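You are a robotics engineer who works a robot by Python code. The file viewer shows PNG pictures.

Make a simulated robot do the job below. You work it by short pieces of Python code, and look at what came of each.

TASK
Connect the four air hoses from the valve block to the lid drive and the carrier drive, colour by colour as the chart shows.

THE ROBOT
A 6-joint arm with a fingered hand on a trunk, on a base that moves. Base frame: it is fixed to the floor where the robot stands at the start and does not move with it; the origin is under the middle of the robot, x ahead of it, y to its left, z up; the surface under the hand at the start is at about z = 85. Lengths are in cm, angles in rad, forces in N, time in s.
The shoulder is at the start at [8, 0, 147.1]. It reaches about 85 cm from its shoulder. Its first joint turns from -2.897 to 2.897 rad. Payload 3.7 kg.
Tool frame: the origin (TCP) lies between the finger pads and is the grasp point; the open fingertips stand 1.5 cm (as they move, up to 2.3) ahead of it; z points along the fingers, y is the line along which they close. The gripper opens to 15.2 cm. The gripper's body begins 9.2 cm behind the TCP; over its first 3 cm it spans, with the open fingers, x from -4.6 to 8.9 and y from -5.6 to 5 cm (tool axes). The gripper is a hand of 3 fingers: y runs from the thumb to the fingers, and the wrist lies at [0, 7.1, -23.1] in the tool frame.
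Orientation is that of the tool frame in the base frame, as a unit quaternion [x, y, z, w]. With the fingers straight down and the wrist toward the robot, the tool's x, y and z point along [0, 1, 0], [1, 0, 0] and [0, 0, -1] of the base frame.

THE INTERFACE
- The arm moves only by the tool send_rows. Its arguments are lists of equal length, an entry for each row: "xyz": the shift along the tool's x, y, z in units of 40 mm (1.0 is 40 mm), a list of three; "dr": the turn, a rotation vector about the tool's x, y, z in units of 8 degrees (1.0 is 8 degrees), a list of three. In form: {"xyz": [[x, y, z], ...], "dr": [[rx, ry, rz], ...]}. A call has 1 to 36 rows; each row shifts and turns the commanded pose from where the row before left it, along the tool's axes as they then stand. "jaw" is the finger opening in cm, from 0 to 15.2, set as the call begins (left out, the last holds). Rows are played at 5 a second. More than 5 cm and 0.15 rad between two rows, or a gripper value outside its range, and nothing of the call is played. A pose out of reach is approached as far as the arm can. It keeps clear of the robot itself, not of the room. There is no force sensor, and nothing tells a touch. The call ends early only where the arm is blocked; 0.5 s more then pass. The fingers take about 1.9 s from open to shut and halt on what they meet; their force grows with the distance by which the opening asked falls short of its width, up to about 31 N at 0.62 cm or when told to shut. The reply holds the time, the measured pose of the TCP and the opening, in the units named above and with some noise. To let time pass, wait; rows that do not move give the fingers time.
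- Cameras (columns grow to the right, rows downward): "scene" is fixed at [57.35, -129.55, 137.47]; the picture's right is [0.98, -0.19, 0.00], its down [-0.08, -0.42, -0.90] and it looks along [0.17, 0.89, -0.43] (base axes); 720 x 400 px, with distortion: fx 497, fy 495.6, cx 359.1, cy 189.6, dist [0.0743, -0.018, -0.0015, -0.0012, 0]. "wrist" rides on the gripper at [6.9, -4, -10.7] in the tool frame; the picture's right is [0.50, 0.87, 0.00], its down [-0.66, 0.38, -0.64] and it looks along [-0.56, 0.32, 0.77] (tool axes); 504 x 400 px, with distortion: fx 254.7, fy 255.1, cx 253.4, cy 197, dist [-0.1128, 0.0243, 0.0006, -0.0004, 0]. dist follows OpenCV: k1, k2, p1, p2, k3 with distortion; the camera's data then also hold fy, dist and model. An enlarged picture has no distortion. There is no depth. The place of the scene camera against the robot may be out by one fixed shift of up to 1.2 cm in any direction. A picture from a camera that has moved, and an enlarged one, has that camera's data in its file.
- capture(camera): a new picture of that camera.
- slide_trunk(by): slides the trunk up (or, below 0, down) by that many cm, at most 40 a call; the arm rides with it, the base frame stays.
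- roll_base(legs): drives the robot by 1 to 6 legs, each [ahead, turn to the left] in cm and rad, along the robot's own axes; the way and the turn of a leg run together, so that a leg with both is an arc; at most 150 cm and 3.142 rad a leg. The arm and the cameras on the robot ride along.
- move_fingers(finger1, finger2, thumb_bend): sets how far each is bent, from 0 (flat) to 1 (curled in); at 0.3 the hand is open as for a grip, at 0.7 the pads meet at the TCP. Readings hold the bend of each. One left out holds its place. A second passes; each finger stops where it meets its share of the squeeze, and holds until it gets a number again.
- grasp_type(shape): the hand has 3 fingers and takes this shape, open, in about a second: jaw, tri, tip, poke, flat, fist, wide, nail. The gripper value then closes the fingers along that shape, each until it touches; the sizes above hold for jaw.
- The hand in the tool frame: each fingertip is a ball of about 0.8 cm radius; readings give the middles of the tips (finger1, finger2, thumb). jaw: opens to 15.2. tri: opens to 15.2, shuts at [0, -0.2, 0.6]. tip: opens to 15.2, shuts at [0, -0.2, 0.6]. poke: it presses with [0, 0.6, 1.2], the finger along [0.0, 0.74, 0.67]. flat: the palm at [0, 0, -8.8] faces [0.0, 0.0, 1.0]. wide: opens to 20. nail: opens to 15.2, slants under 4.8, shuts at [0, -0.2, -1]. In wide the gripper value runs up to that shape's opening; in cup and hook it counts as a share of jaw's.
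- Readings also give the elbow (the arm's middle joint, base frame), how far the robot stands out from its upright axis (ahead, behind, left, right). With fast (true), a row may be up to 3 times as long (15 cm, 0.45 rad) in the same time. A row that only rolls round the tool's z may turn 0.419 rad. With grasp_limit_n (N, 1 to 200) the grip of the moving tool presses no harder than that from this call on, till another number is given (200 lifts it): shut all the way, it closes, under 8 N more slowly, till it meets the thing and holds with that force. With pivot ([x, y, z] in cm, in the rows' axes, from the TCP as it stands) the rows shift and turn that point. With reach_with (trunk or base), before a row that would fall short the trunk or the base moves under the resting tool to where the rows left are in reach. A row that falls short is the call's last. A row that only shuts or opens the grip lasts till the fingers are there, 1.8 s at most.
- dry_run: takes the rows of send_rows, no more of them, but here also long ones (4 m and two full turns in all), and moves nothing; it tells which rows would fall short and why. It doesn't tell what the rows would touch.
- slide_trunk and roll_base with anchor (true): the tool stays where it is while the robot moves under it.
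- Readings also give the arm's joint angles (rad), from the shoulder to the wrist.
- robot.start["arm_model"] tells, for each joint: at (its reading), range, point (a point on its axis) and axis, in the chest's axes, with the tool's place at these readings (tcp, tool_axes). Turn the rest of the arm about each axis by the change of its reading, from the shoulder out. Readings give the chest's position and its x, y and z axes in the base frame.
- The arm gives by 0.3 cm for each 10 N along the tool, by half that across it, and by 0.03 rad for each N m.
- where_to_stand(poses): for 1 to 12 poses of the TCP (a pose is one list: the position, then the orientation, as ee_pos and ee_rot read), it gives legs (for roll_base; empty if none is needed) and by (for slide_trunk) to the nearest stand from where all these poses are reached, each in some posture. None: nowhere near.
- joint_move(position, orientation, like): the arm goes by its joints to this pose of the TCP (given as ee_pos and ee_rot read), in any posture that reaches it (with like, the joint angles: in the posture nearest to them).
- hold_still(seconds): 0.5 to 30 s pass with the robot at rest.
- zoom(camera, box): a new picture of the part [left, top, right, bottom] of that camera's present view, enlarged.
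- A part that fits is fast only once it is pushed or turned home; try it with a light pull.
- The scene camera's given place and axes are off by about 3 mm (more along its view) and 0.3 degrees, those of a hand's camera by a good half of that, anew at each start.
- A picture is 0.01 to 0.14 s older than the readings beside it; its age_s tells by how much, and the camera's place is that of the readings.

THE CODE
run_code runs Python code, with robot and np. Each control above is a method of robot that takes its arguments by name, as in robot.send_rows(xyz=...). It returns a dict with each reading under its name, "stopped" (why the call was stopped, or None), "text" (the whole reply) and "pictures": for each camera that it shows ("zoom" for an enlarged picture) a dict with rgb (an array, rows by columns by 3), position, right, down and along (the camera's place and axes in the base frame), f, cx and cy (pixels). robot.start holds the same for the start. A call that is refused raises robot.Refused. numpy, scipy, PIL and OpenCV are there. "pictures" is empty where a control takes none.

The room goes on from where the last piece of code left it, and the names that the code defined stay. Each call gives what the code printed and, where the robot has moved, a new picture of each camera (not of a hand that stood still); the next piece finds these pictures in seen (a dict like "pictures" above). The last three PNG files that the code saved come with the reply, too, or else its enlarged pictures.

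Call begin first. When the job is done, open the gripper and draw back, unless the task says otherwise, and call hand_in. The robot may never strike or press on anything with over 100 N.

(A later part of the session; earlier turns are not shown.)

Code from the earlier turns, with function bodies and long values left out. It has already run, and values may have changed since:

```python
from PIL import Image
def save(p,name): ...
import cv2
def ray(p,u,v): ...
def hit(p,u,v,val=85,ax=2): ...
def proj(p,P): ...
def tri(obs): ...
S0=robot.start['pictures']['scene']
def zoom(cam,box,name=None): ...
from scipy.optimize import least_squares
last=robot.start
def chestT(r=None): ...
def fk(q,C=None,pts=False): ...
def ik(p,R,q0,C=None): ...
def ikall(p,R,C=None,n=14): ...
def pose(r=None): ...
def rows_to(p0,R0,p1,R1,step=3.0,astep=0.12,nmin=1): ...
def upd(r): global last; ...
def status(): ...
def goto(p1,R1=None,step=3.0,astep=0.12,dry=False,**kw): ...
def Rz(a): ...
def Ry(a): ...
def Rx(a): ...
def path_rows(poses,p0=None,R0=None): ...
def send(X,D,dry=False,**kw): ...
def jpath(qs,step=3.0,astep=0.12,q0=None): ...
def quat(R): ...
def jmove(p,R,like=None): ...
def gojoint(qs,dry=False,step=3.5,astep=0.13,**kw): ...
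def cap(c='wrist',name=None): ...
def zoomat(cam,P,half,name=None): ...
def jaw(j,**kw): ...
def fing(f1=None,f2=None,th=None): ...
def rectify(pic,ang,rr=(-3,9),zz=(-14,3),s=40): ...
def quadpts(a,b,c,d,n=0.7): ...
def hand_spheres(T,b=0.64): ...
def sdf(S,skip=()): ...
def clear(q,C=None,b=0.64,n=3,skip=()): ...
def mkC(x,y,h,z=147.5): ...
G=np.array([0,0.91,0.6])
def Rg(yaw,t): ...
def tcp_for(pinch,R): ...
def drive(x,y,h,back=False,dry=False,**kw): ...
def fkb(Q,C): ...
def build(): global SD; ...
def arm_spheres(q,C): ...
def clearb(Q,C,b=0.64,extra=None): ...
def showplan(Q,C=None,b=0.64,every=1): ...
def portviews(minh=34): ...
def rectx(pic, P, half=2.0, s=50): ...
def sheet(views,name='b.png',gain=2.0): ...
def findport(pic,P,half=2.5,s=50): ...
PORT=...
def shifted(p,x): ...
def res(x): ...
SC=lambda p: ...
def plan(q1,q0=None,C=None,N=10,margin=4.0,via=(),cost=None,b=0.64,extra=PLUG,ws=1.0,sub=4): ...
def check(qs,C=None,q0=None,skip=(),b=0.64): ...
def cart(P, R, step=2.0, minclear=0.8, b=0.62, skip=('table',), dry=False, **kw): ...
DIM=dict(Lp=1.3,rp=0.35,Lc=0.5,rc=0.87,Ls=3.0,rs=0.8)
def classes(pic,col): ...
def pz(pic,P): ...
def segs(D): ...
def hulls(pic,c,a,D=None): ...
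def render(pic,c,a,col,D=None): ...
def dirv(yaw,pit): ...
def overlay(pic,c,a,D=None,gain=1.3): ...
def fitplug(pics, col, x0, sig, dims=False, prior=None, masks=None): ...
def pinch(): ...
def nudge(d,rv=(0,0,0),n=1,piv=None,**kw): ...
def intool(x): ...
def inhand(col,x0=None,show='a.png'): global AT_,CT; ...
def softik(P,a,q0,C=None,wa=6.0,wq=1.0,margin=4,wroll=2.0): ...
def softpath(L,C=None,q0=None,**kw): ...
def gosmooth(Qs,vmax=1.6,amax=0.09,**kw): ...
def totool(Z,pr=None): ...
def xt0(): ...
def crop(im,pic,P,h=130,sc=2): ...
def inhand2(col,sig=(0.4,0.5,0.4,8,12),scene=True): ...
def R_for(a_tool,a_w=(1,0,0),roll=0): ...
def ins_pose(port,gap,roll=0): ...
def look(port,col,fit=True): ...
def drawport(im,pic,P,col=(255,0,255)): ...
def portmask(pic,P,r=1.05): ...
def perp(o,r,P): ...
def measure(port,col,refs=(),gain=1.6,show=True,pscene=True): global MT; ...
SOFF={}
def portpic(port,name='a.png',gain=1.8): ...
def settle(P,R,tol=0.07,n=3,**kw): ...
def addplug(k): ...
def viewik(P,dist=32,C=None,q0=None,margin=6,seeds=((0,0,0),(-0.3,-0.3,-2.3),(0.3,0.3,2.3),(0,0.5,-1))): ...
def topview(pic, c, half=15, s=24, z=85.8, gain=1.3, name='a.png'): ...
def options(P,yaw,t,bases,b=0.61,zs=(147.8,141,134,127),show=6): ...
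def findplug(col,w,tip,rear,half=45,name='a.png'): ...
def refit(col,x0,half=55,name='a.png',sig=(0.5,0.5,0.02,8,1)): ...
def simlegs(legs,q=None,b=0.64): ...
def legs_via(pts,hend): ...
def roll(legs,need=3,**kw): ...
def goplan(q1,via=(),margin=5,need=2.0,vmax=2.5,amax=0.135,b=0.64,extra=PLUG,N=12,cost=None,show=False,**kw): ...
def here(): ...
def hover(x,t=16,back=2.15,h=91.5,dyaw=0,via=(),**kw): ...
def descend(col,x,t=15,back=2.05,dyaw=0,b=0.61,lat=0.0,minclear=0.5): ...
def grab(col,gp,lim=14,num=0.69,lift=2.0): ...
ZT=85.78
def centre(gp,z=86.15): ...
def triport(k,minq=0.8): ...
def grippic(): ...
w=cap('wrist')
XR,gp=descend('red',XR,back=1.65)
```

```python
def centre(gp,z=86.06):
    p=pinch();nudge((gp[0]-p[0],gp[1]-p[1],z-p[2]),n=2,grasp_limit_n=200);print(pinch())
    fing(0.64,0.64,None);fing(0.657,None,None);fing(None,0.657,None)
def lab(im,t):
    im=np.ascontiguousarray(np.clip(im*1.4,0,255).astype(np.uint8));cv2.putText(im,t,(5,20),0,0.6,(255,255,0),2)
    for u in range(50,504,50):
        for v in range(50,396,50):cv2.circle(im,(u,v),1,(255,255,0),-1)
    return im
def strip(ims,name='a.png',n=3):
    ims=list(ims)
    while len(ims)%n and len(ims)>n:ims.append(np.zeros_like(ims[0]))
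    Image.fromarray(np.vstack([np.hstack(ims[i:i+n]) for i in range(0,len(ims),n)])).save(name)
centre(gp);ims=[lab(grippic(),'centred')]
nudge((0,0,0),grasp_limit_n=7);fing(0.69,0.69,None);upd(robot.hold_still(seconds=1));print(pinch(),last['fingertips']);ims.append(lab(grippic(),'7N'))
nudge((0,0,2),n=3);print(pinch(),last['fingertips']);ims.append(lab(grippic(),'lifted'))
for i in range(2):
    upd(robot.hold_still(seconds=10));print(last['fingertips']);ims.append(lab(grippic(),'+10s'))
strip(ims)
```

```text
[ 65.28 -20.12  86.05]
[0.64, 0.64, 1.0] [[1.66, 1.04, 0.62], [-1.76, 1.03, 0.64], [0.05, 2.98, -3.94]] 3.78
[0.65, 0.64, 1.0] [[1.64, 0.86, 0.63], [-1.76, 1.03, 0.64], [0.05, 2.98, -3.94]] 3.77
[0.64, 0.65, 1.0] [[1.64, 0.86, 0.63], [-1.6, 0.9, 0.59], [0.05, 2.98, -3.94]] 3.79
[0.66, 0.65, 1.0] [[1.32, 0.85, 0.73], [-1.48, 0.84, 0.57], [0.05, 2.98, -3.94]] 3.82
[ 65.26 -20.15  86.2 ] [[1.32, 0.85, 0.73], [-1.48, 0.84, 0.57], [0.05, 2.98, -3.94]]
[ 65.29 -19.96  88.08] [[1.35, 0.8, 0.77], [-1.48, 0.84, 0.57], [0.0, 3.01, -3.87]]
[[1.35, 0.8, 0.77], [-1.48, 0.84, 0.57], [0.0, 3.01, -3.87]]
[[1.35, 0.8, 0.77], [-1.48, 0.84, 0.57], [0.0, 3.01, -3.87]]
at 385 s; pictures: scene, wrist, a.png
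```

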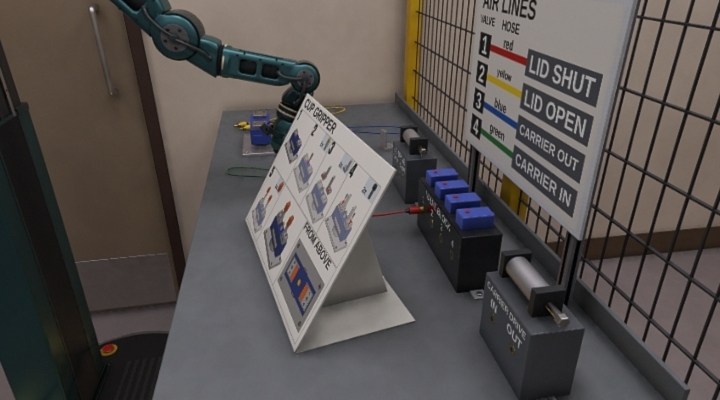

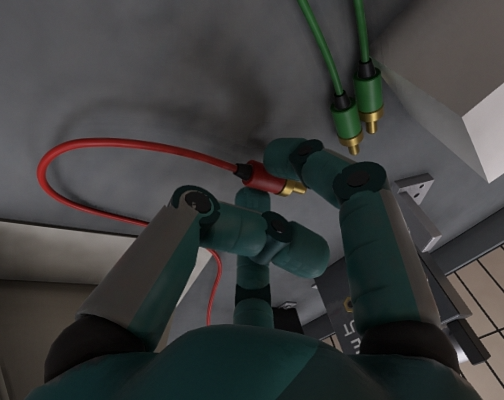

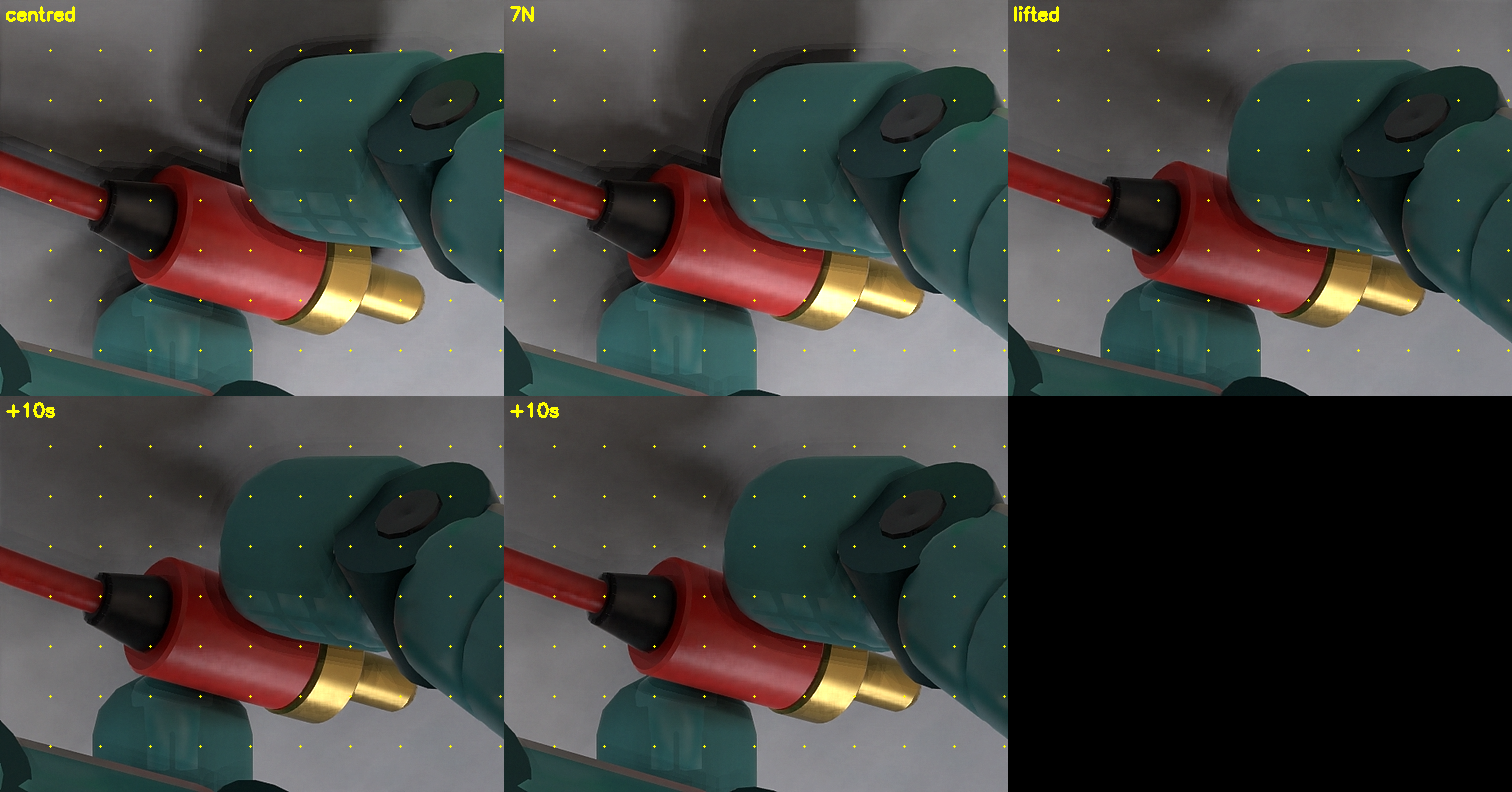

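```python
ims=[lab(grippic(),'before')]
cart((66,-21.5,93.5),Rg(0,18),step=1.2,b=0.66)
roll([[7,0]],need=1.5);ims.append(lab(grippic(),'roll1'));print(last['fingertips'])
cart((72.5,-25,93.5),Rg(0,18),step=1.2,b=0.66)
roll([[8,0]],need=1.5);ims.append(lab(grippic(),'roll2'));print(last['fingertips']);strip(ims)
```

```text
cart: worst ('hand-wbox', 3.8) ikerr 0.0 q [ 0.09  0.53  0.    1.1  -0.04 -2.   -0.11]
  pinch [ 65.93 -21.52  93.42] ang err [ 0.31 -0.1   0.13]
end 17.3 -16.9 -0.009 arm ('hand-lever', 4.7) column-table 26.6 base 38.9
p [ 72.01 -21.65  93.7 ] z [ 0.31 -0.01 -0.95] x [ 0.    1.   -0.01] open 3.88 q [ 0.09  0.52  0.    1.11 -0.04 -2.01 -0.1 ] base [17.26, -16.85, -0.012] chest z 147.75
[[1.35, 0.8, 0.77], [-1.48, 0.84, 0.57], [0.0, 3.01, -3.87]]
cart: worst ('arm-sign', 2.6) ikerr 0.03 q [ 0.16  0.52  0.    1.11 -0.07 -2.01 -0.19]
  pinch [ 72.33 -25.12  93.64] ang err [ 0.23 -0.02  0.12]
end 25.2 -16.9 -0.012 arm ('arm-sign', 3.5) column-table 18.6 base 36.2
p [ 79.53 -25.1   93.91] z [ 0.31  0.   -0.95] x [0. 1. 0.] open 3.88 q [ 0.16  0.52  0.    1.11 -0.07 -2.01 -0.19] base [25.61, -17.09, -0.009] chest z 147.67
[[1.35, 0.8, 0.77], [-1.48, 0.84, 0.57], [0.0, 3.01, -3.87]]
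at 391 s; pictures: scene, wrist, a.png
```

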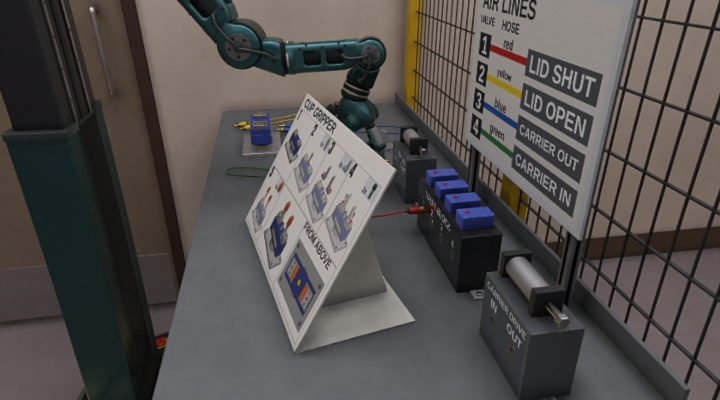

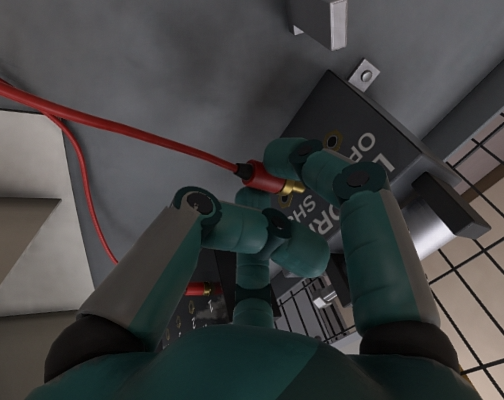

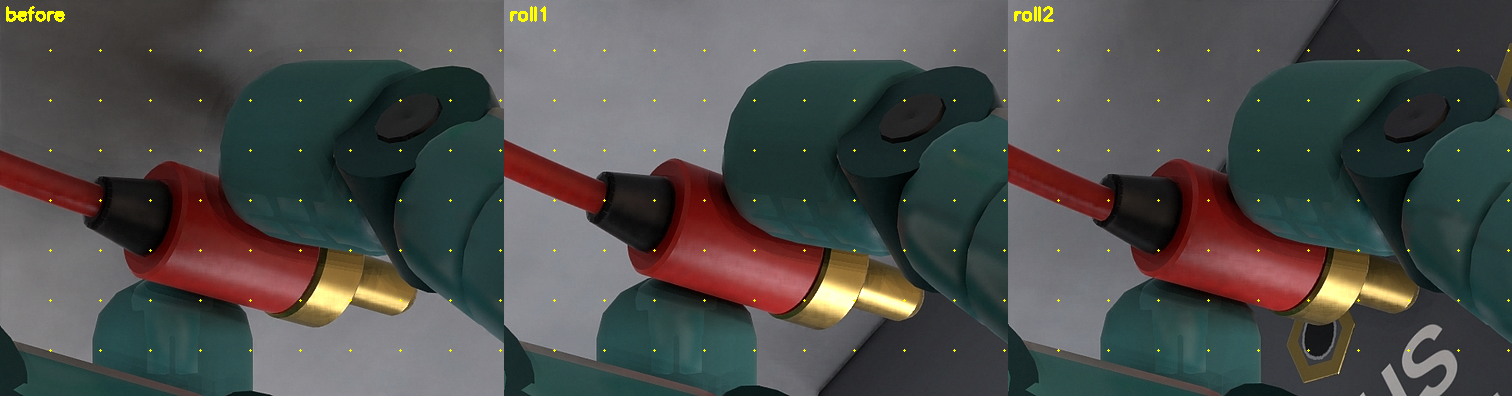

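```python
CT=np.array([0.0,2.35,1.35]);AT_=dirv(89,13)
x,Zs=inhand2('red',sig=(0.02,0.3,0.02,8,1.5),scene=False)
p1,R1=ins_pose('ls',0.9);cart(p1+R1@G,R1,step=1.2,b=0.66)
d,x=measure('ls','red',refs=('ls','lo'))
```

```text
in hand [ 0.03  2.03  1.47 91.58 16.7 ] 306
cart: worst ('hand-lid', 2.3) ikerr 0.0 q [ 0.22  0.74  0.    0.6  -0.1  -1.8  -0.21]
  pinch [ 81.63 -28.54  90.99] ang err [-0.06  0.07  0.24]
port in scene [ 0.    0.49 -0.31] 0.78 0.51
  ref ls [ 0.    0.03 -0.19] 0.44 0.37
  ref lo [ 0.   -0.09 -0.17] 0.92 0.58
cam off [-0.05  0.06  0.07] | yaw,pitch [ 76.25 -24.7 ] 
TIP - PORT [-2.92  3.7  -1.76] collar - port [-3.22  2.51 -1.2 ] | in tool [2.43 1.18 2.32] [0.89 0.1  0.45] pinch [ 81.63 -28.54  90.99]
at 394 s; pictures: scene, wrist, a.png
```

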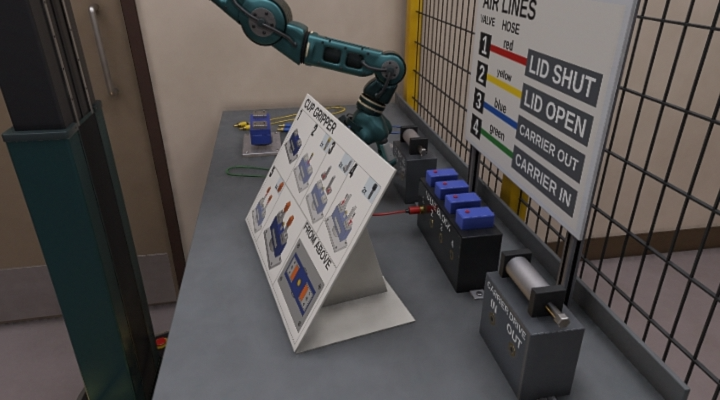

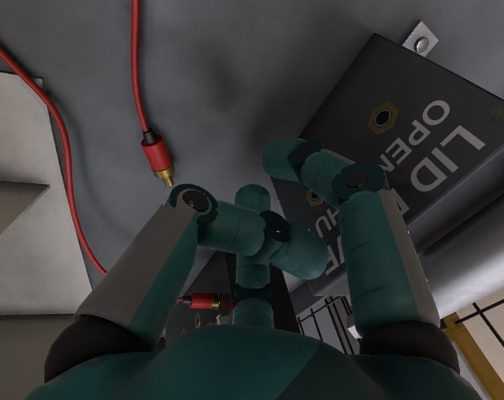

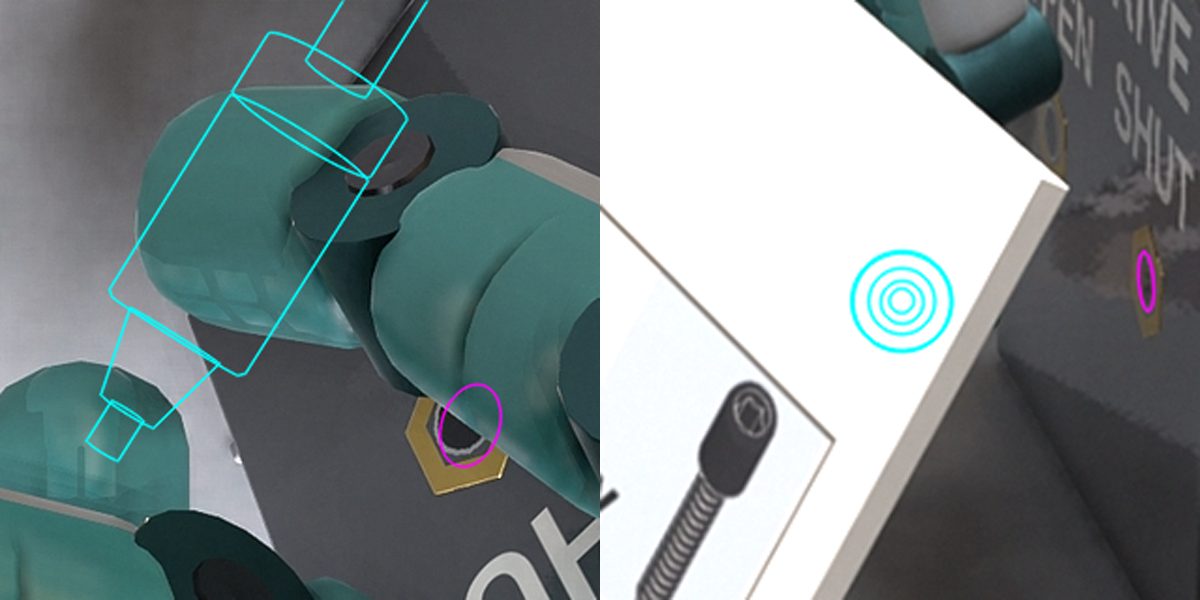

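```python
print(last['text'])
w=seen['wrist'];print(hit(w,170,186,85.8),hit(w,150,138,85.8))
nudge((-2,1,4),n=4)
q1=viewik((68,-25,85),dist=32,seeds=((0,0,0),(-0.3,-0.3,-2.3)))
goplan(q1,extra=None);w=cap('wrist');topview(w,(68,-26),20,20)
```

```text
t: 393.4
ee_pos: [80.61, -28.52, 91.37]
ee_rot: [0.71, 0.695, 0.08, 0.081]
opening: 3.88
shape: fingers
bend: [0.66, 0.66, 1.0]
fingertips: [[1.26, 0.79, 0.67], [-1.42, 0.8, 0.63], [0.0, 3.01, -3.87]]
joint angles: [0.22, 0.735, 0.0, 0.609, -0.096, -1.805, -0.209]
elbow: [58.4, -22.98, 124.58]
joints allow a turn about the tool's z of: [3.316, -2.793]
trunk travel left (down, up): [-83.8, 0.2]
robot x, y, heading: [25.59, -17.09, -0.009]
stands out: [62.5, 26.8, 30.4, 30.4]
chest position: [25.37, -17.01, 147.67]
chest axes: [[0.9999, -0.0101, -0.0003], [0.0101, 0.9999, 0.0003], [0.0003, -0.0003, 1.0]]
[ 77.9  -35.09  85.8 ] [ 75.45 -31.35  85.8 ]
0.4 [-0.16  0.42  0.    1.55 -0.96 -1.97 -2.12] cam [ 68. -25. 116.] [('hand-sign', 6.3), ('hand-lever', 10.7)]
1.2 [ 0.32  0.02  0.    2.24  0.7  -1.97  1.8 ] cam [ 71. -18. 116.] [('hand-sign', 5.8), ('arm-sign', 9.9)]
min clear [('hand-lid', 4.4), ('arm-sign', 4.8), ('hand-brk', 4.9), ('hand-sign', 4.9), ('hand-lidc', 5.8)]
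21 rows
p [ 71.59 -22.03 103.72] z [-0.23 -0.2  -0.95] x [-0.95 -0.18  0.27] open 3.88 q [-0.16  0.41  0.    1.55 -0.96 -1.97 -2.12] base [25.59, -17.09, -0.009] chest z 147.67
at 401 s; pictures: scene, wrist, a.png
```

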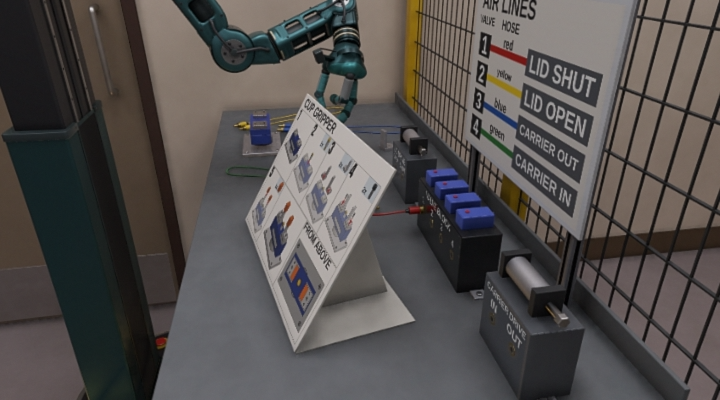

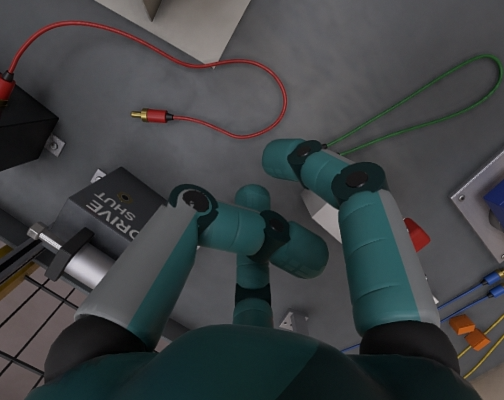

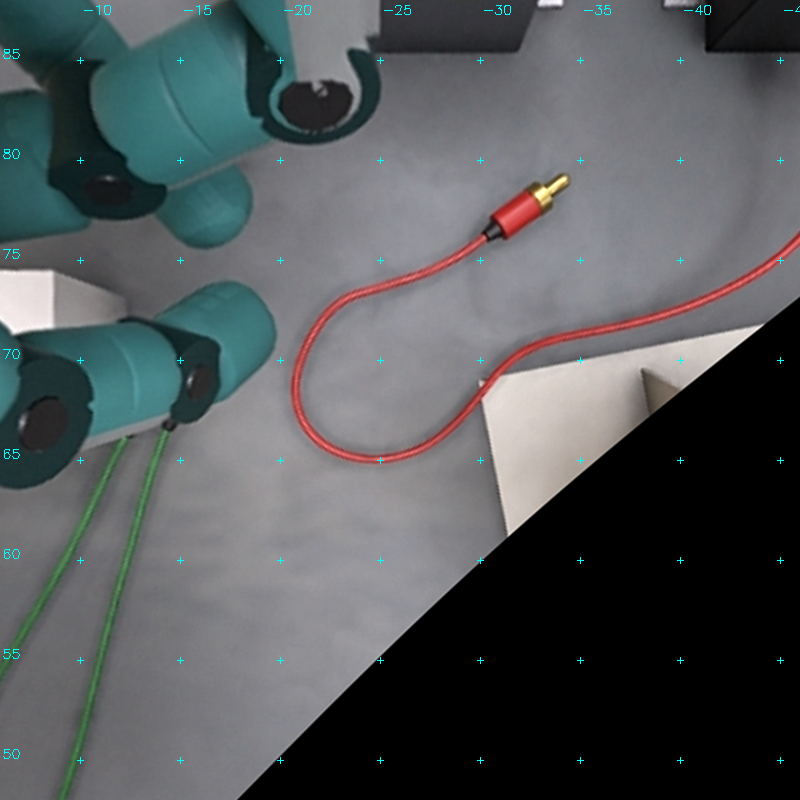

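```python
XR=findplug('red',seen['wrist'],(131,114),(167,117),half=40)
gp=XR[:3]-1.65*dirv(XR[3],0)
for h in (86,90):
    print(h);options((gp[0],gp[1],h),XR[3],15,[(bx,-17.1,-0.01) for bx in (20,22,24,25.6,27)],zs=(147.7,),show=5)
```

```text
plug [ 78.29 -33.1   85.73 -54.64   3.49] 249
86
   (27, -17.1, -0.01, 147.7) [ 0.32  0.53  0.    0.8   0.25 -1.69  0.61] 0.32 [('arm-sign', -0.4), ('hand-lid', 3.5)]
   (25.6, -17.1, -0.01, 147.7) [ 0.31  0.61  0.    0.66  0.25 -1.62  0.6 ] 0.26 [('arm-sign', 0.0), ('hand-lid', 3.5)]
   (24, -17.1, -0.01, 147.7) [ 0.3   0.75  0.    0.36  0.26 -1.47  0.57] -0.04 [('arm-sign', 1.3), ('hand-lid', 3.5)]
90
   (22, -17.1, -0.01, 147.7) [ 0.28  0.73  0.    0.59  0.26 -1.66  0.64] 0.19 [('arm-sign', 2.5), ('hand-lid', 3.5)]
   (24, -17.1, -0.01, 147.7) [ 0.3   0.61  0.    0.82  0.26 -1.77  0.65] 0.23 [('arm-sign', 1.4), ('hand-lid', 3.5)]
   (25.6, -17.1, -0.01, 147.7) [ 0.31  0.54  0.    0.95  0.26 -1.83  0.66] 0.17 [('arm-sign', 0.9), ('hand-lid', 3.5)]
   (27, -17.1, -0.01, 147.7) [ 0.32  0.48  0.    1.04  0.26 -1.88  0.66] 0.13 [('arm-sign', 0.6), ('hand-lid', 3.5)]
at 401 s; pictures: a.png
```

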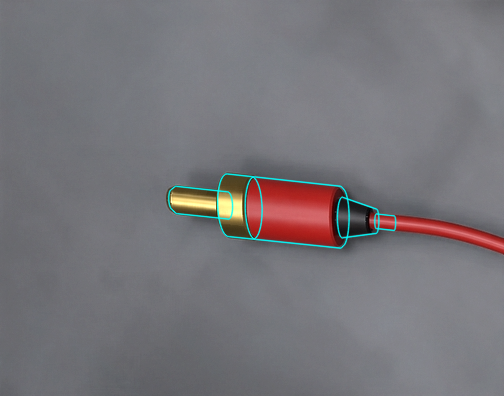

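```python
bases=[(bx,by,0) for bx in (24,27,30) for by in (-10,-6,-2)]
print('pick');options((gp[0],gp[1],86),XR[3],15,bases,zs=(147.7,144,140),show=8)
print('ls');options((83.3,-28.6,90.8),0,15,bases,b=0.65,zs=(147.7,144,140),show=8);
```

```text
pick
   (30, -2, 0, 144) [ 0.64  0.71  0.    0.6   0.13 -1.73  0.3 ] 0.2 [('arm-sign', 2.9), ('hand-lid', 3.5)]
   (27, -2, 0, 140) [ 0.61  0.79  0.    0.61  0.15 -1.81  0.35] 0.2 [('arm-sign', 2.4), ('hand-lid', 3.5)]
   (30, -10, 0, 147.7) [ 0.5   0.54  0.    0.78  0.19 -1.72  0.44] 0.29 [('arm-sign', 1.4), ('hand-lid', 3.5)]
   (30, -6, 0, 147.7) [ 0.57  0.67  0.    0.53  0.16 -1.61  0.35] 0.13 [('arm-sign', 2.7), ('hand-lid', 3.5)]
   (30, -6, 0, 144) [ 0.57  0.58  0.    0.86  0.16 -1.84  0.39] 0.16 [('arm-sign', 2.0), ('hand-lid', 3.5)]
   (27, -6, 0, 144) [ 0.54  0.73  0.    0.56  0.17 -1.69  0.4 ] 0.16 [('arm-sign', 2.0), ('hand-lid', 3.5)]
   (30, -2, 0, 140) [ 0.64  0.65  0.    0.89  0.14 -1.95  0.33] 0.06 [('arm-sign', 2.8), ('hand-lid', 3.5)]
   (27, -10, 0, 144) [ 0.47  0.61  0.    0.8   0.2  -1.8   0.49] 0.21 [('arm-sign', 0.9), ('hand-lid', 3.5)]
ls
   (30, -10, 0, 147.7) [ 0.39  0.67  0.    0.73 -0.17 -1.81 -0.39] 0.2 [('hand-lid', 0.8), ('hand-lidc', 2.6)]
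   (27, -10, 0, 144) [ 0.37  0.78  0.    0.67 -0.16 -1.85 -0.38] 0.16 [('hand-lid', 0.8), ('hand-lidc', 2.6)]
   (30, -2, 0, 144) [ 0.53  0.83  0.    0.54 -0.22 -1.76 -0.53] 0.14 [('hand-lid', 0.8), ('hand-lidc', 2.6)]
   (24, -10, 0, 140) [ 0.35  0.91  0.    0.53 -0.15 -1.86 -0.36] 0.13 [('hand-lid', 0.8), ('hand-lidc', 2.6)]
   (30, -6, 0, 144) [ 0.46  0.71  0.    0.8  -0.2  -1.9  -0.49] 0.11 [('hand-lid', 0.8), ('hand-lidc', 2.6)]
   (30, -6, 0, 147.7) [ 0.46  0.79  0.    0.48 -0.19 -1.67 -0.44] 0.08 [('hand-lid', 0.8), ('hand-lidc', 2.6)]
   (27, -6, 0, 140) [ 0.44  0.82  0.    0.73 -0.19 -1.94 -0.47] 0.06 [('hand-lid', 0.8), ('hand-lidc', 2.6)]
   (30, -2, 0, 140) [ 0.53  0.78  0.    0.82 -0.23 -1.97 -0.58] 0.04 [('hand-lid', 0.8), ('hand-lidc', 2.6)]
at 401 s; pictures: none, as the robot has not moved
```

```python
QF0=np.array([0,0.45,0,2.45,0,-1.9,0])
goplan(QF0,extra=None)
roll(legs_via([(12,-17),(30,-5)],0))
upd(robot.slide_trunk(by=-2.6))
nudge((0,0,0),grasp_limit_n=200);fing(0.6,0.6,1.0)
hover(XR,t=15,back=1.65,h=90.5,need=1.5)
XR=refit('red',XR,sig=(1,1,0.02,12,1))
```

```text
min clear [('hand-sign', 6.3), ('hand-lidc', 7.8), ('hand-lever', 10.3), ('hand-lid', 10.5), ('hand-wbox', 11.2)]
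26 rows
p [ 84.81 -17.7  138.94] z [ 0.99 -0.01  0.13] x [ 0.01  1.   -0.  ] open 3.9 q [ 0.    0.45  0.    2.45  0.   -1.9  -0.  ] base [25.59, -17.09, -0.009] chest z 147.67
end 30.0 -5.0 -0.002 arm ('arm-lever', 13.3) column-table 5.4 base 23.4
p [ 89.5   -5.53 138.99] z [ 0.99 -0.    0.13] x [ 0.  1. -0.] open 3.97 q [ 0.    0.45  0.    2.44  0.   -1.89 -0.  ] base [30.18, -4.63, -0.007] chest z 147.66
[0.6, 0.6, 1.0] [[2.34, 1.29, 0.56], [-2.45, 1.34, 0.63], [-0.02, 3.0, -3.95]] 3.92
   (30.18, -4.63, -0.007, 145.08) [ 0.59  0.63  0.    0.72  0.15 -1.76  0.35] 0.24 [('arm-sign', 2.4), ('hand-lid', 3.5)]
   (30.18, -4.63, -0.007, 145.08) [ 0.59  0.58  0.    1.    0.16 -1.98  0.39] 0.03 [('arm-sign', 3.1), ('hand-lid', 3.5)]
min clear [('arm-sign', 2.9), ('hand-lid', 3.3), ('hand-lidc', 4.6), ('hand-board', 4.8), ('hand-valves', 5.2)]
34 rows
p [ 76.91 -31.19  90.87] z [ 0.15 -0.21 -0.97] x [ 0.82  0.57 -0.  ] open 3.93 q [ 0.59  0.58  0.    0.99  0.16 -1.98  0.39] base [30.18, -4.63, -0.007] chest z 145.08
plug [ 78.   -33.04  85.67 -54.46   1.74] 267
at 423 s; pictures: scene, wrist, a.png
```

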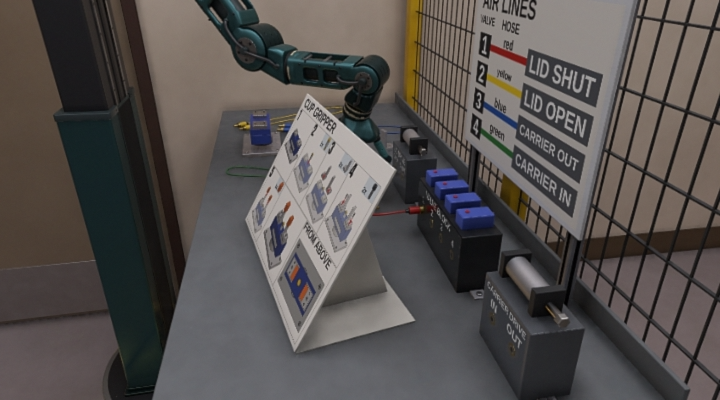

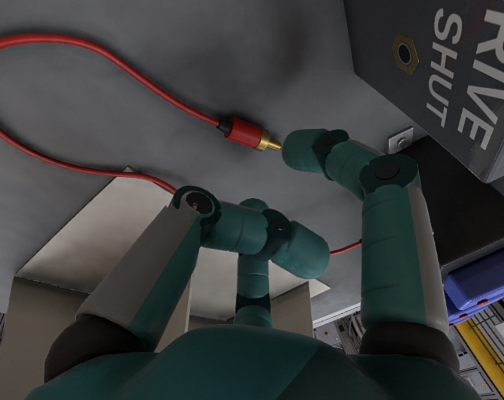

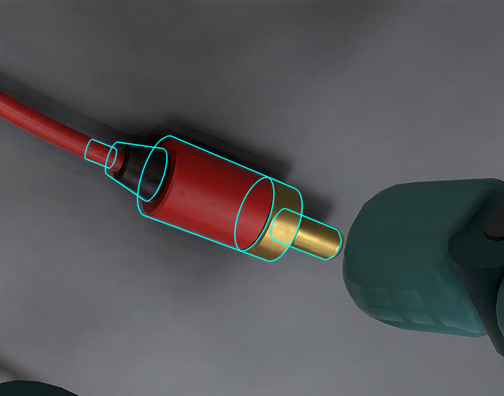

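```python
XR,gp=descend('red',XR,back=1.6)
centre(gp);ims=[lab(grippic(),'centred')]
nudge((0,0,-0.2),grasp_limit_n=14);print(pinch());fing(0.69,0.69,None);print(pinch());ims.append(lab(grippic(),'14N'))
nudge((0,0,-0.45),n=2);print(pinch(),last['fingertips']);ims.append(lab(grippic(),'pressed'))
nudge((0,0,2.3),n=4);print(pinch(),last['fingertips']);ims.append(lab(grippic(),'lifted'))
for k in range(2):
    X=[[0.3,0,0],[-0.3,0,0],[0,0.3,0],[0,-0.3,0]]*3
    upd(robot.send_rows(xyz=X,dr=[[0,0,0]]*len(X)));print(last['fingertips']);ims.append(lab(grippic(),'shaken'))
strip(ims)
```

```text
[0.61, 0.61, 1.0] [[2.17, 1.35, 0.67], [-2.24, 1.31, 0.57], [-0.02, 3.0, -3.95]] 3.9
cart: worst ('arm-sign', 2.4) ikerr 0.0 q [ 0.59  0.57  0.    0.91  0.15 -1.89  0.37]
  pinch [ 77.03 -31.87  88.01] ang err [-0.03 -0.01 -0.16]
  settled [ 77.03 -31.87  88.01]
plug [ 78.09 -33.02  85.67 -54.78   1.23] 265
pinch [ 77.15 -31.59  86.42] want [ 77.17 -31.72  85.67] off [ 0.01 -0.13]
[ 77.11 -31.82  86.  ]
[0.64, 0.64, 1.0] [[1.77, 1.0, 0.63], [-1.66, 1.07, 0.63], [-0.02, 3.0, -3.95]] 3.79
[0.61, 0.64, 1.0] [[2.18, 1.27, 0.68], [-1.76, 1.04, 0.55], [-0.02, 3.0, -3.95]] 3.95
[0.64, 0.65, 1.0] [[1.58, 1.01, 0.75], [-1.62, 0.92, 0.61], [-0.02, 3.0, -3.95]] 3.91
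[ 77.2  -31.81  86.06]
[0.65, 0.66, 1.0] [[1.52, 0.78, 0.94], [-1.29, 0.69, 0.87], [-0.02, 3.0, -3.95]] 4.02
[ 77.19 -31.89  86.27]
[ 77.2  -31.89  86.27] [[1.4, 0.8, 0.73], [-1.29, 0.69, 0.87], [-0.02, 3.0, -3.95]]
[ 77.11 -31.77  87.62] [[1.47, 0.86, 0.88], [-1.28, 0.8, 0.96], [-0.02, 3.0, -3.95]]
[[1.47, 0.86, 0.88], [-1.28, 0.8, 0.96], [-0.02, 3.0, -3.95]]
[[1.47, 0.86, 0.88], [-1.28, 0.8, 0.96], [-0.02, 3.0, -3.95]]
at 440 s; pictures: scene, wrist, a.png
```

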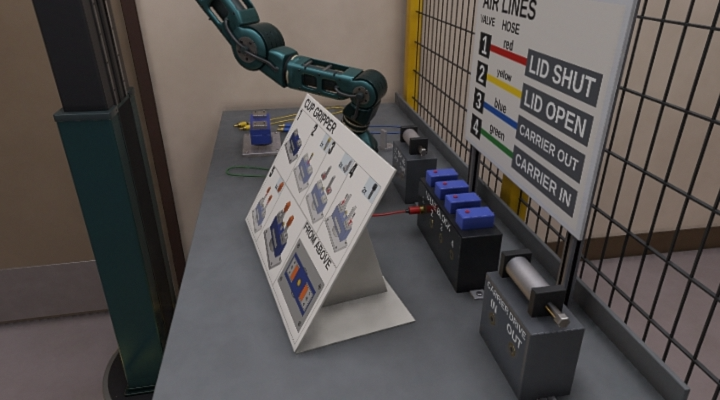

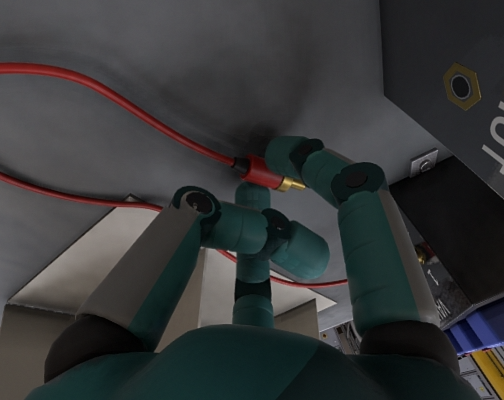

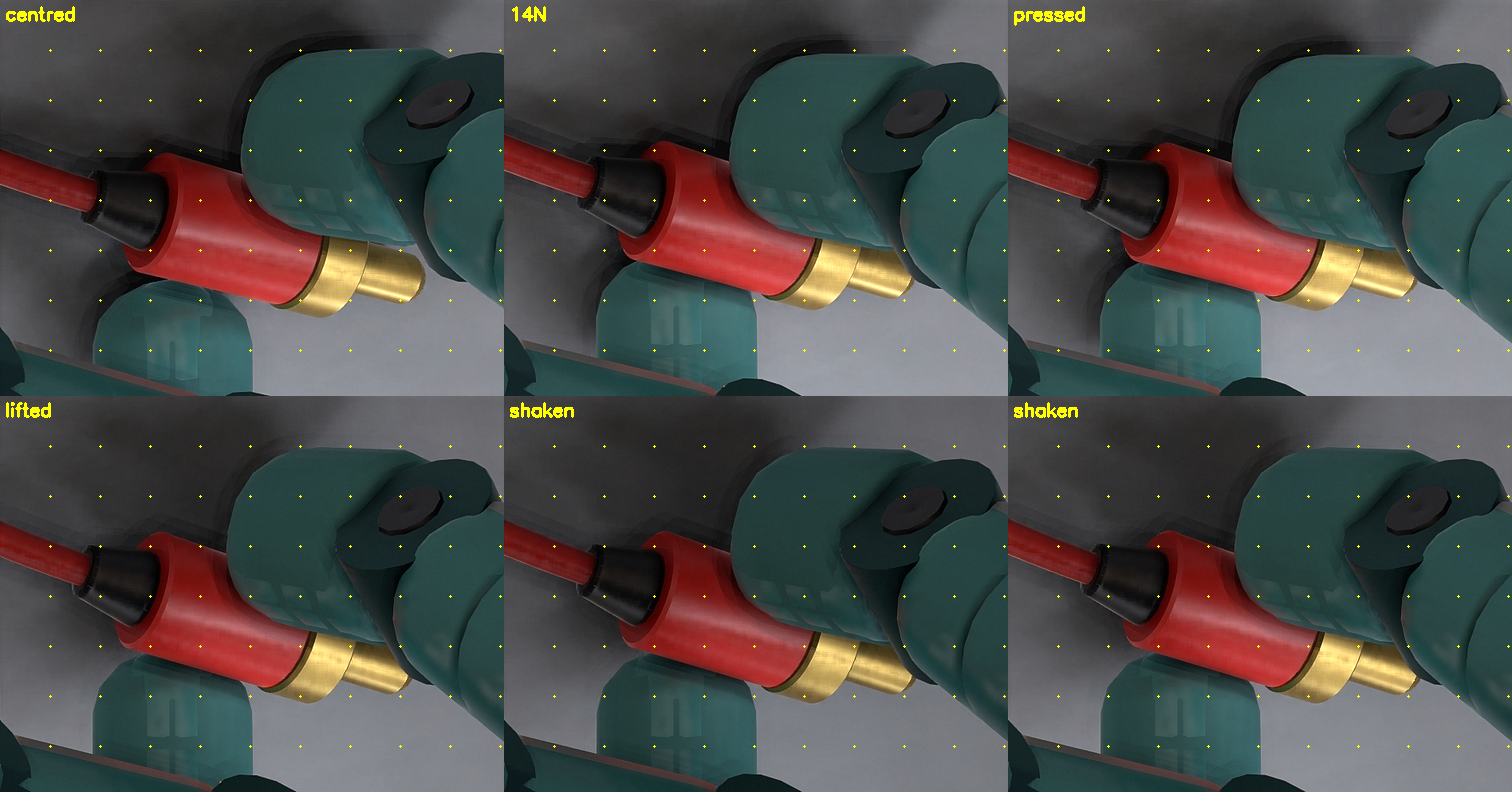

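```python
CT=np.array([0.1,2.1,1.6]);AT_=dirv(91,14)
ims=[lab(grippic(),'start')]
cart((77.5,-30,89.5),Rg(-28,15),step=1.0,b=0.66);ims.append(lab(grippic(),'half'))
cart((79.5,-28.6,91.2),Rg(0,15),step=1.0,b=0.66);ims.append(lab(grippic(),'turned'));print(last['fingertips']);strip(ims,'b.png')
x,Zs=inhand2('red',sig=(0.02,0.3,0.02,8,1.0),scene=False)
```

```text
cart: worst ('arm-sign', 2.6) ikerr 0.0 q [ 0.56  0.54  0.    1.03 -0.03 -2.   -0.08]
  pinch [ 77.67 -30.12  89.56] ang err [ 0.14  0.03 -0.17]
cart: worst ('arm-sign', 4.2) ikerr 0.0 q [ 0.51  0.57  0.    1.04 -0.23 -1.98 -0.57]
  pinch [ 79.48 -28.54  91.22] ang err [-0.32 -0.05 -0.04]
[[1.47, 0.86, 0.88], [-1.28, 0.8, 0.96], [-0.02, 3.0, -3.95]]
in hand [ 0.15  2.08  1.72 89.15 15.05] 247
at 443 s; pictures: scene, wrist, b.png, a.png
```

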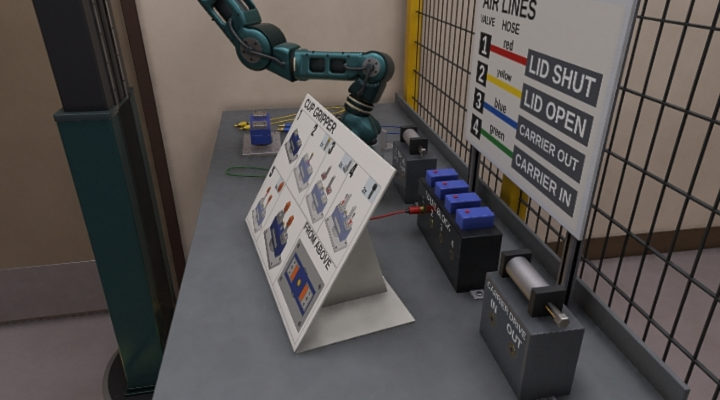

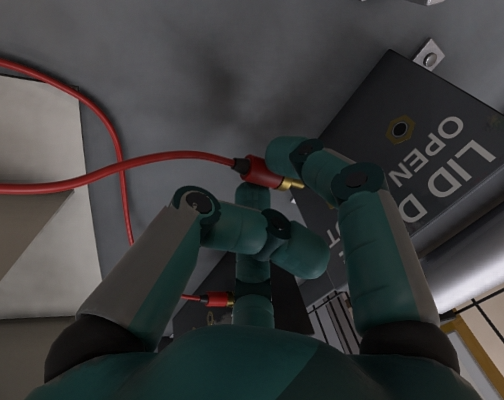

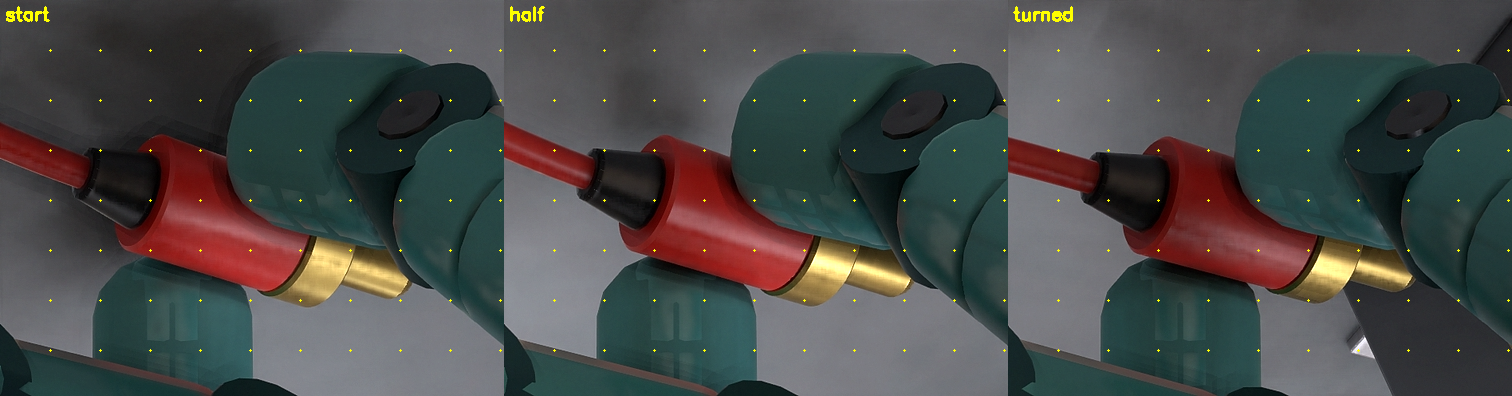

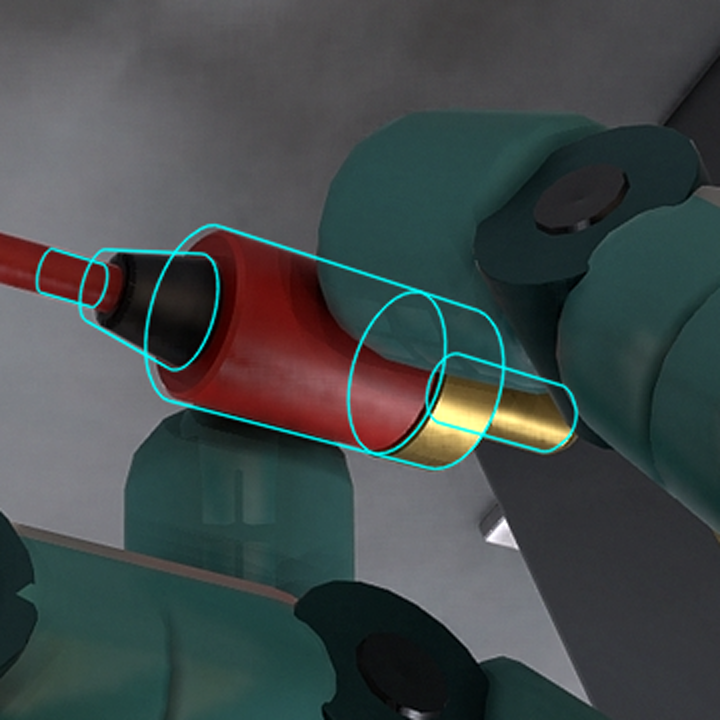

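```python
CT=np.array([0.15,2.1,1.72]);AT_=dirv(89.5,14.5)
p1,R1=ins_pose('ls',0.8);cart(p1+R1@G,R1,step=0.8,b=0.66)
d,x=measure('ls','red',refs=('lo',))
```

```text
cart: worst ('hand-lid', 2.2) ikerr 0.0 q [ 0.49  0.67  0.    0.86 -0.22 -1.92 -0.52]
  pinch [ 81.97 -28.76  91.36] ang err [ 0.03 -0.12 -0.07]
  ref lo [ 0.   -0.15  0.01] 0.88 0.54
cam off [0.14 0.12 0.03] | yaw,pitch [5.55 3.88] 
TIP - PORT [-0.5   0.16  0.17] collar - port [-1.85  0.03  0.08] | in tool [0.11 2.24 1.63] [0.1  0.98 0.18] pinch [ 81.97 -28.76  91.36]
at 445 s; pictures: scene, wrist, a.png
```

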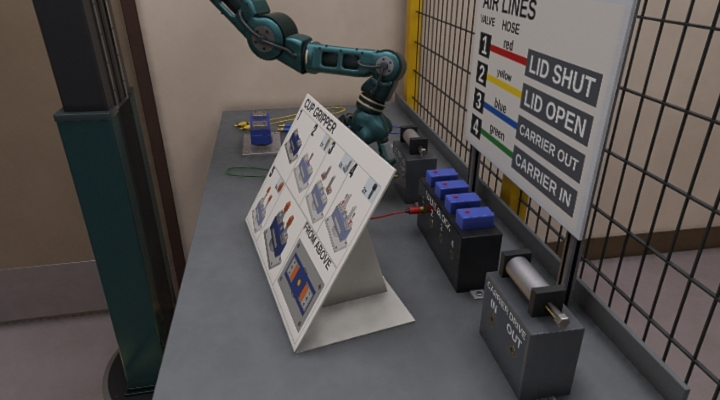

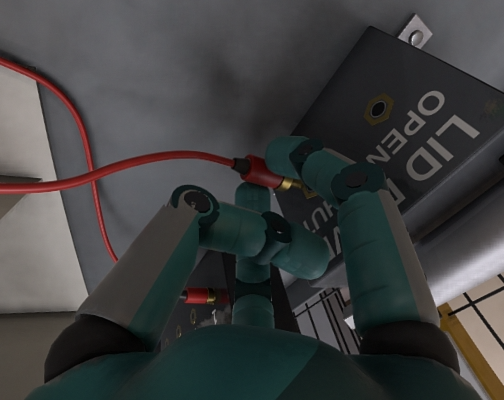

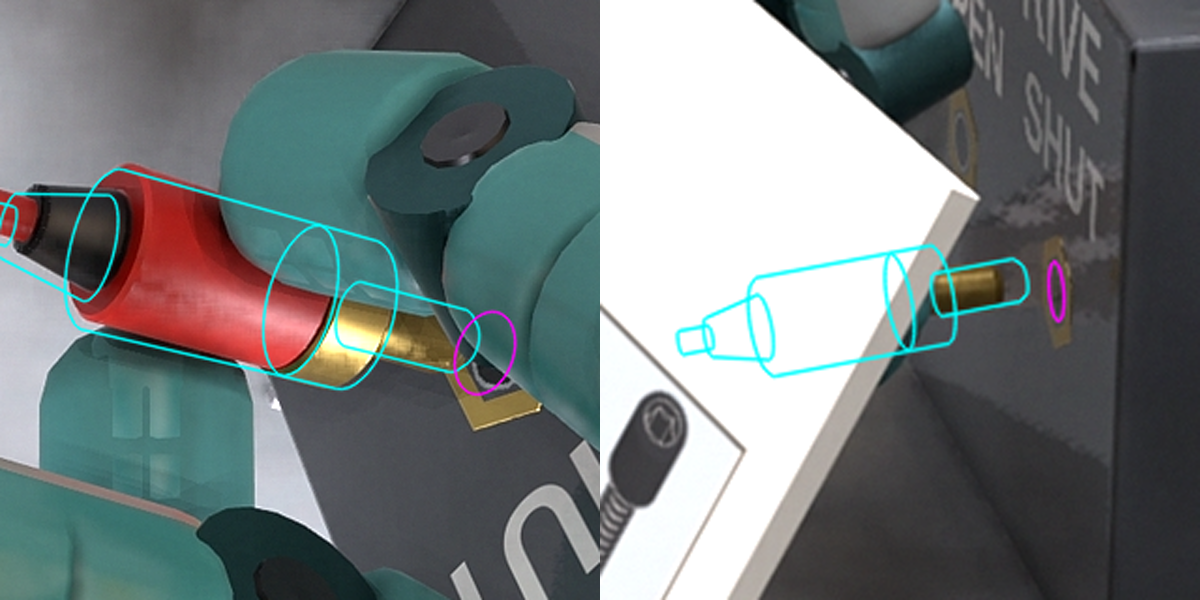

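```python
SIGNPOLY=[hit(SC(S0),*uv,-50,1) for uv in ((306,92),(397.3,172.3),(298.5,353),(246,222))]
def signmask(Z):
    m=np.ones(Z['rgb'].shape[:2],np.uint8);d=np.array(SIGNPOLY)-SC(S0)['position']+Z['position'];cv2.fillConvexPoly(m,pz(Z,d).astype(np.int32),0)
    return cv2.erode(m,np.ones((7,7),np.uint8))
def findport_m(pic,P,mask,half=0.6,s=50):
    n=int(1.15*s);a=np.arange(-n,n+1)/s;A,B=np.meshgrid(a,a);r=np.hypot(A,B)
    hx=np.maximum(np.abs(A),np.maximum(np.abs(A*.5+B*.866),np.abs(A*.5-B*.866)))
    t=cv2.GaussianBlur(((hx<0.84)&(hx>0.57)).astype(np.float32),(0,0),1.5)
    br=classes(pic,'red')[0];H=1.15+half+0.02
    im=rectx(dict(pic,rgb=br),P,H,s);m=(rectx(dict(pic,rgb=mask.astype(np.float32)),P,H,s)>0.9).astype(np.float32)
    cc=lambda x,y:cv2.matchTemplate(x.astype(np.float32),y.astype(np.float32),cv2.TM_CCORR)
    e=cc(m,t*t)-2*cc(m*im,t);iy,ix=np.unravel_index(e.argmin(),e.shape)
    vis=cc(m,t)[iy,ix]/t.sum();q=cc(m*im,t)[iy,ix]/max(cc(m,t)[iy,ix],1)
    return np.array([P[0],P[1]-((ix+n+0.5)/s-H),P[2]-((iy+n+0.5)/s-H)]),vis,q
def measure(port,col,refs=(),gain=1.6,self_ref=True):
    P=np.array(PORT[port]);Zw,Zs=look(port,col)
    if port not in SOFF:
        Ps,a,b=findport(Zs,P,1.8);print('port in scene',Ps-P,round(a,2),round(b,2))
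        if a>0.6 and np.linalg.norm(Ps-P)<0.9:o,r=ray(Zs,*pz(Zs,Ps));SOFF[port]=-perp(o,r,P)
    if port in SOFF:Zs['position']=Zs['position']-SOFF[port]
    RR=[]
    for k in refs:
        Pk=np.array(PORT[k]);Zk=zoomat('wrist',Pk,34);Pw,a,b=findport(Zk,Pk,1.8);print('  ref',k,Pw-Pk,round(a,2),round(b,2))
        if a>0.7:RR.append((ray(Zk,*pz(Zk,Pw)),Pk,0.1))
    p,R_=pose();c=p+R_@CT;a=R_@AT_
    x0=np.r_[c,np.degrees(np.arctan2(a[1],a[0])),np.degrees(np.arcsin(a[2]))]
    mw=portmask(Zw,P);ms=portmask(Zs,P,0.95)*signmask(Zs)
    ms[:,int(pz(Zs,P)[0]):]=0   # the mirror image in the block's face
    xw,_=fitplug([Zw],col,x0,(0.3,0.3,0.3,3,0.4),masks=[mw])
    x,cs=fitplug([Zw,Zs],col,xw,(0.3,0.3,0.3,1,1),masks=[mw,ms]) if port[0]!='l' else (xw,0)
    xw,_=fitplug([Zw],col,x,(0.2,0.2,0.2,.3,.1),masks=[mw]);xs,_=fitplug([Zs],col,x,(0.1,0.1,0.1,.1,.1),masks=[ms])
    a=dirv(xw[3],x[4]);tipof=lambda x,s:x[:3]+s*dirv(x[3],x[4])
    if self_ref:
        m=np.ones(mw.shape,np.uint8)
        for _,h,k in hulls(Zw,xw[:3],dirv(xw[3],xw[4])):cv2.fillConvexPoly(m,h,0,cv2.LINE_8,4)
        m=cv2.erode(m,np.ones((7,7),np.uint8))*classes(Zw,col)[2]
        Pw,vis,q=findport_m(Zw,P,m);print('  self',Pw-P,'visible',round(vis,2),'q',round(q,2))
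        if vis>0.22 and q>0.6:RR.append((ray(Zw,*pz(Zw,Pw)),P,0.04))
    rw=ray(Zw,*pz(Zw,tipof(xw,0.3)));rs=ray(Zs,*pz(Zs,tipof(xs,0.9)))
    def res(y):
        out=[perp(rw[0]+y[3:],rw[1],y[:3]+0.3*a)/0.04,perp(*rs,y[:3]+0.9*a)/0.04,y[3:]/0.15]
        for (o,r),Pk,sg in RR:out.append(perp(o+y[3:],r,Pk)/sg)
        return np.concatenate(out)
    y=least_squares(res,np.r_[x[:3],0,0,0]).x;xf=np.r_[y[:3],xw[3],x[4]];tip=y[:3]+a*DIM['Lp']
    xt=xf.copy();xt[:3]-=y[3:]
    print('cam off',y[3:],'| yaw,pitch',xf[3:],'\nTIP - PORT',tip-P,'collar - port',y[:3]-P,'| in tool',*intool(xt),'pinch',pinch(),'j4',last['joint angles'][3])
    Zw=dict(Zw);Zw['position']=Zw['position']+y[3:];ims=[]
    for Z in (Zw,Zs):
        im=overlay(Z,xf[:3],a,gain=gain);drawport(im,Z,P);ims.append(cv2.resize(crop(im,Z,xf[:3]-0.4*a,160 if Z is Zw else 110,1),(600,600),interpolation=cv2.INTER_CUBIC))
    Image.fromarray(np.hstack(ims)).save('a.png')
    global MT;MT=intool(xt)
    return tip-P,xf
d,x=measure('ls','red',refs=('lo',))
```

```text
ref lo [ 0.   -0.15  0.01] 0.88 0.54
  self [ 0.    0.06 -0.02] visible 0.31 q 0.93
cam off [-0.08  0.01  0.09] | yaw,pitch [1.15 0.48] 
TIP - PORT [-0.92 -0.03  0.21] collar - port [-2.27 -0.06  0.2 ] | in tool [0.13 2.05 1.53] [0.03 0.97 0.24] pinch [ 81.97 -28.76  91.36] j4 0.852
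at 445 s; pictures: a.png
```

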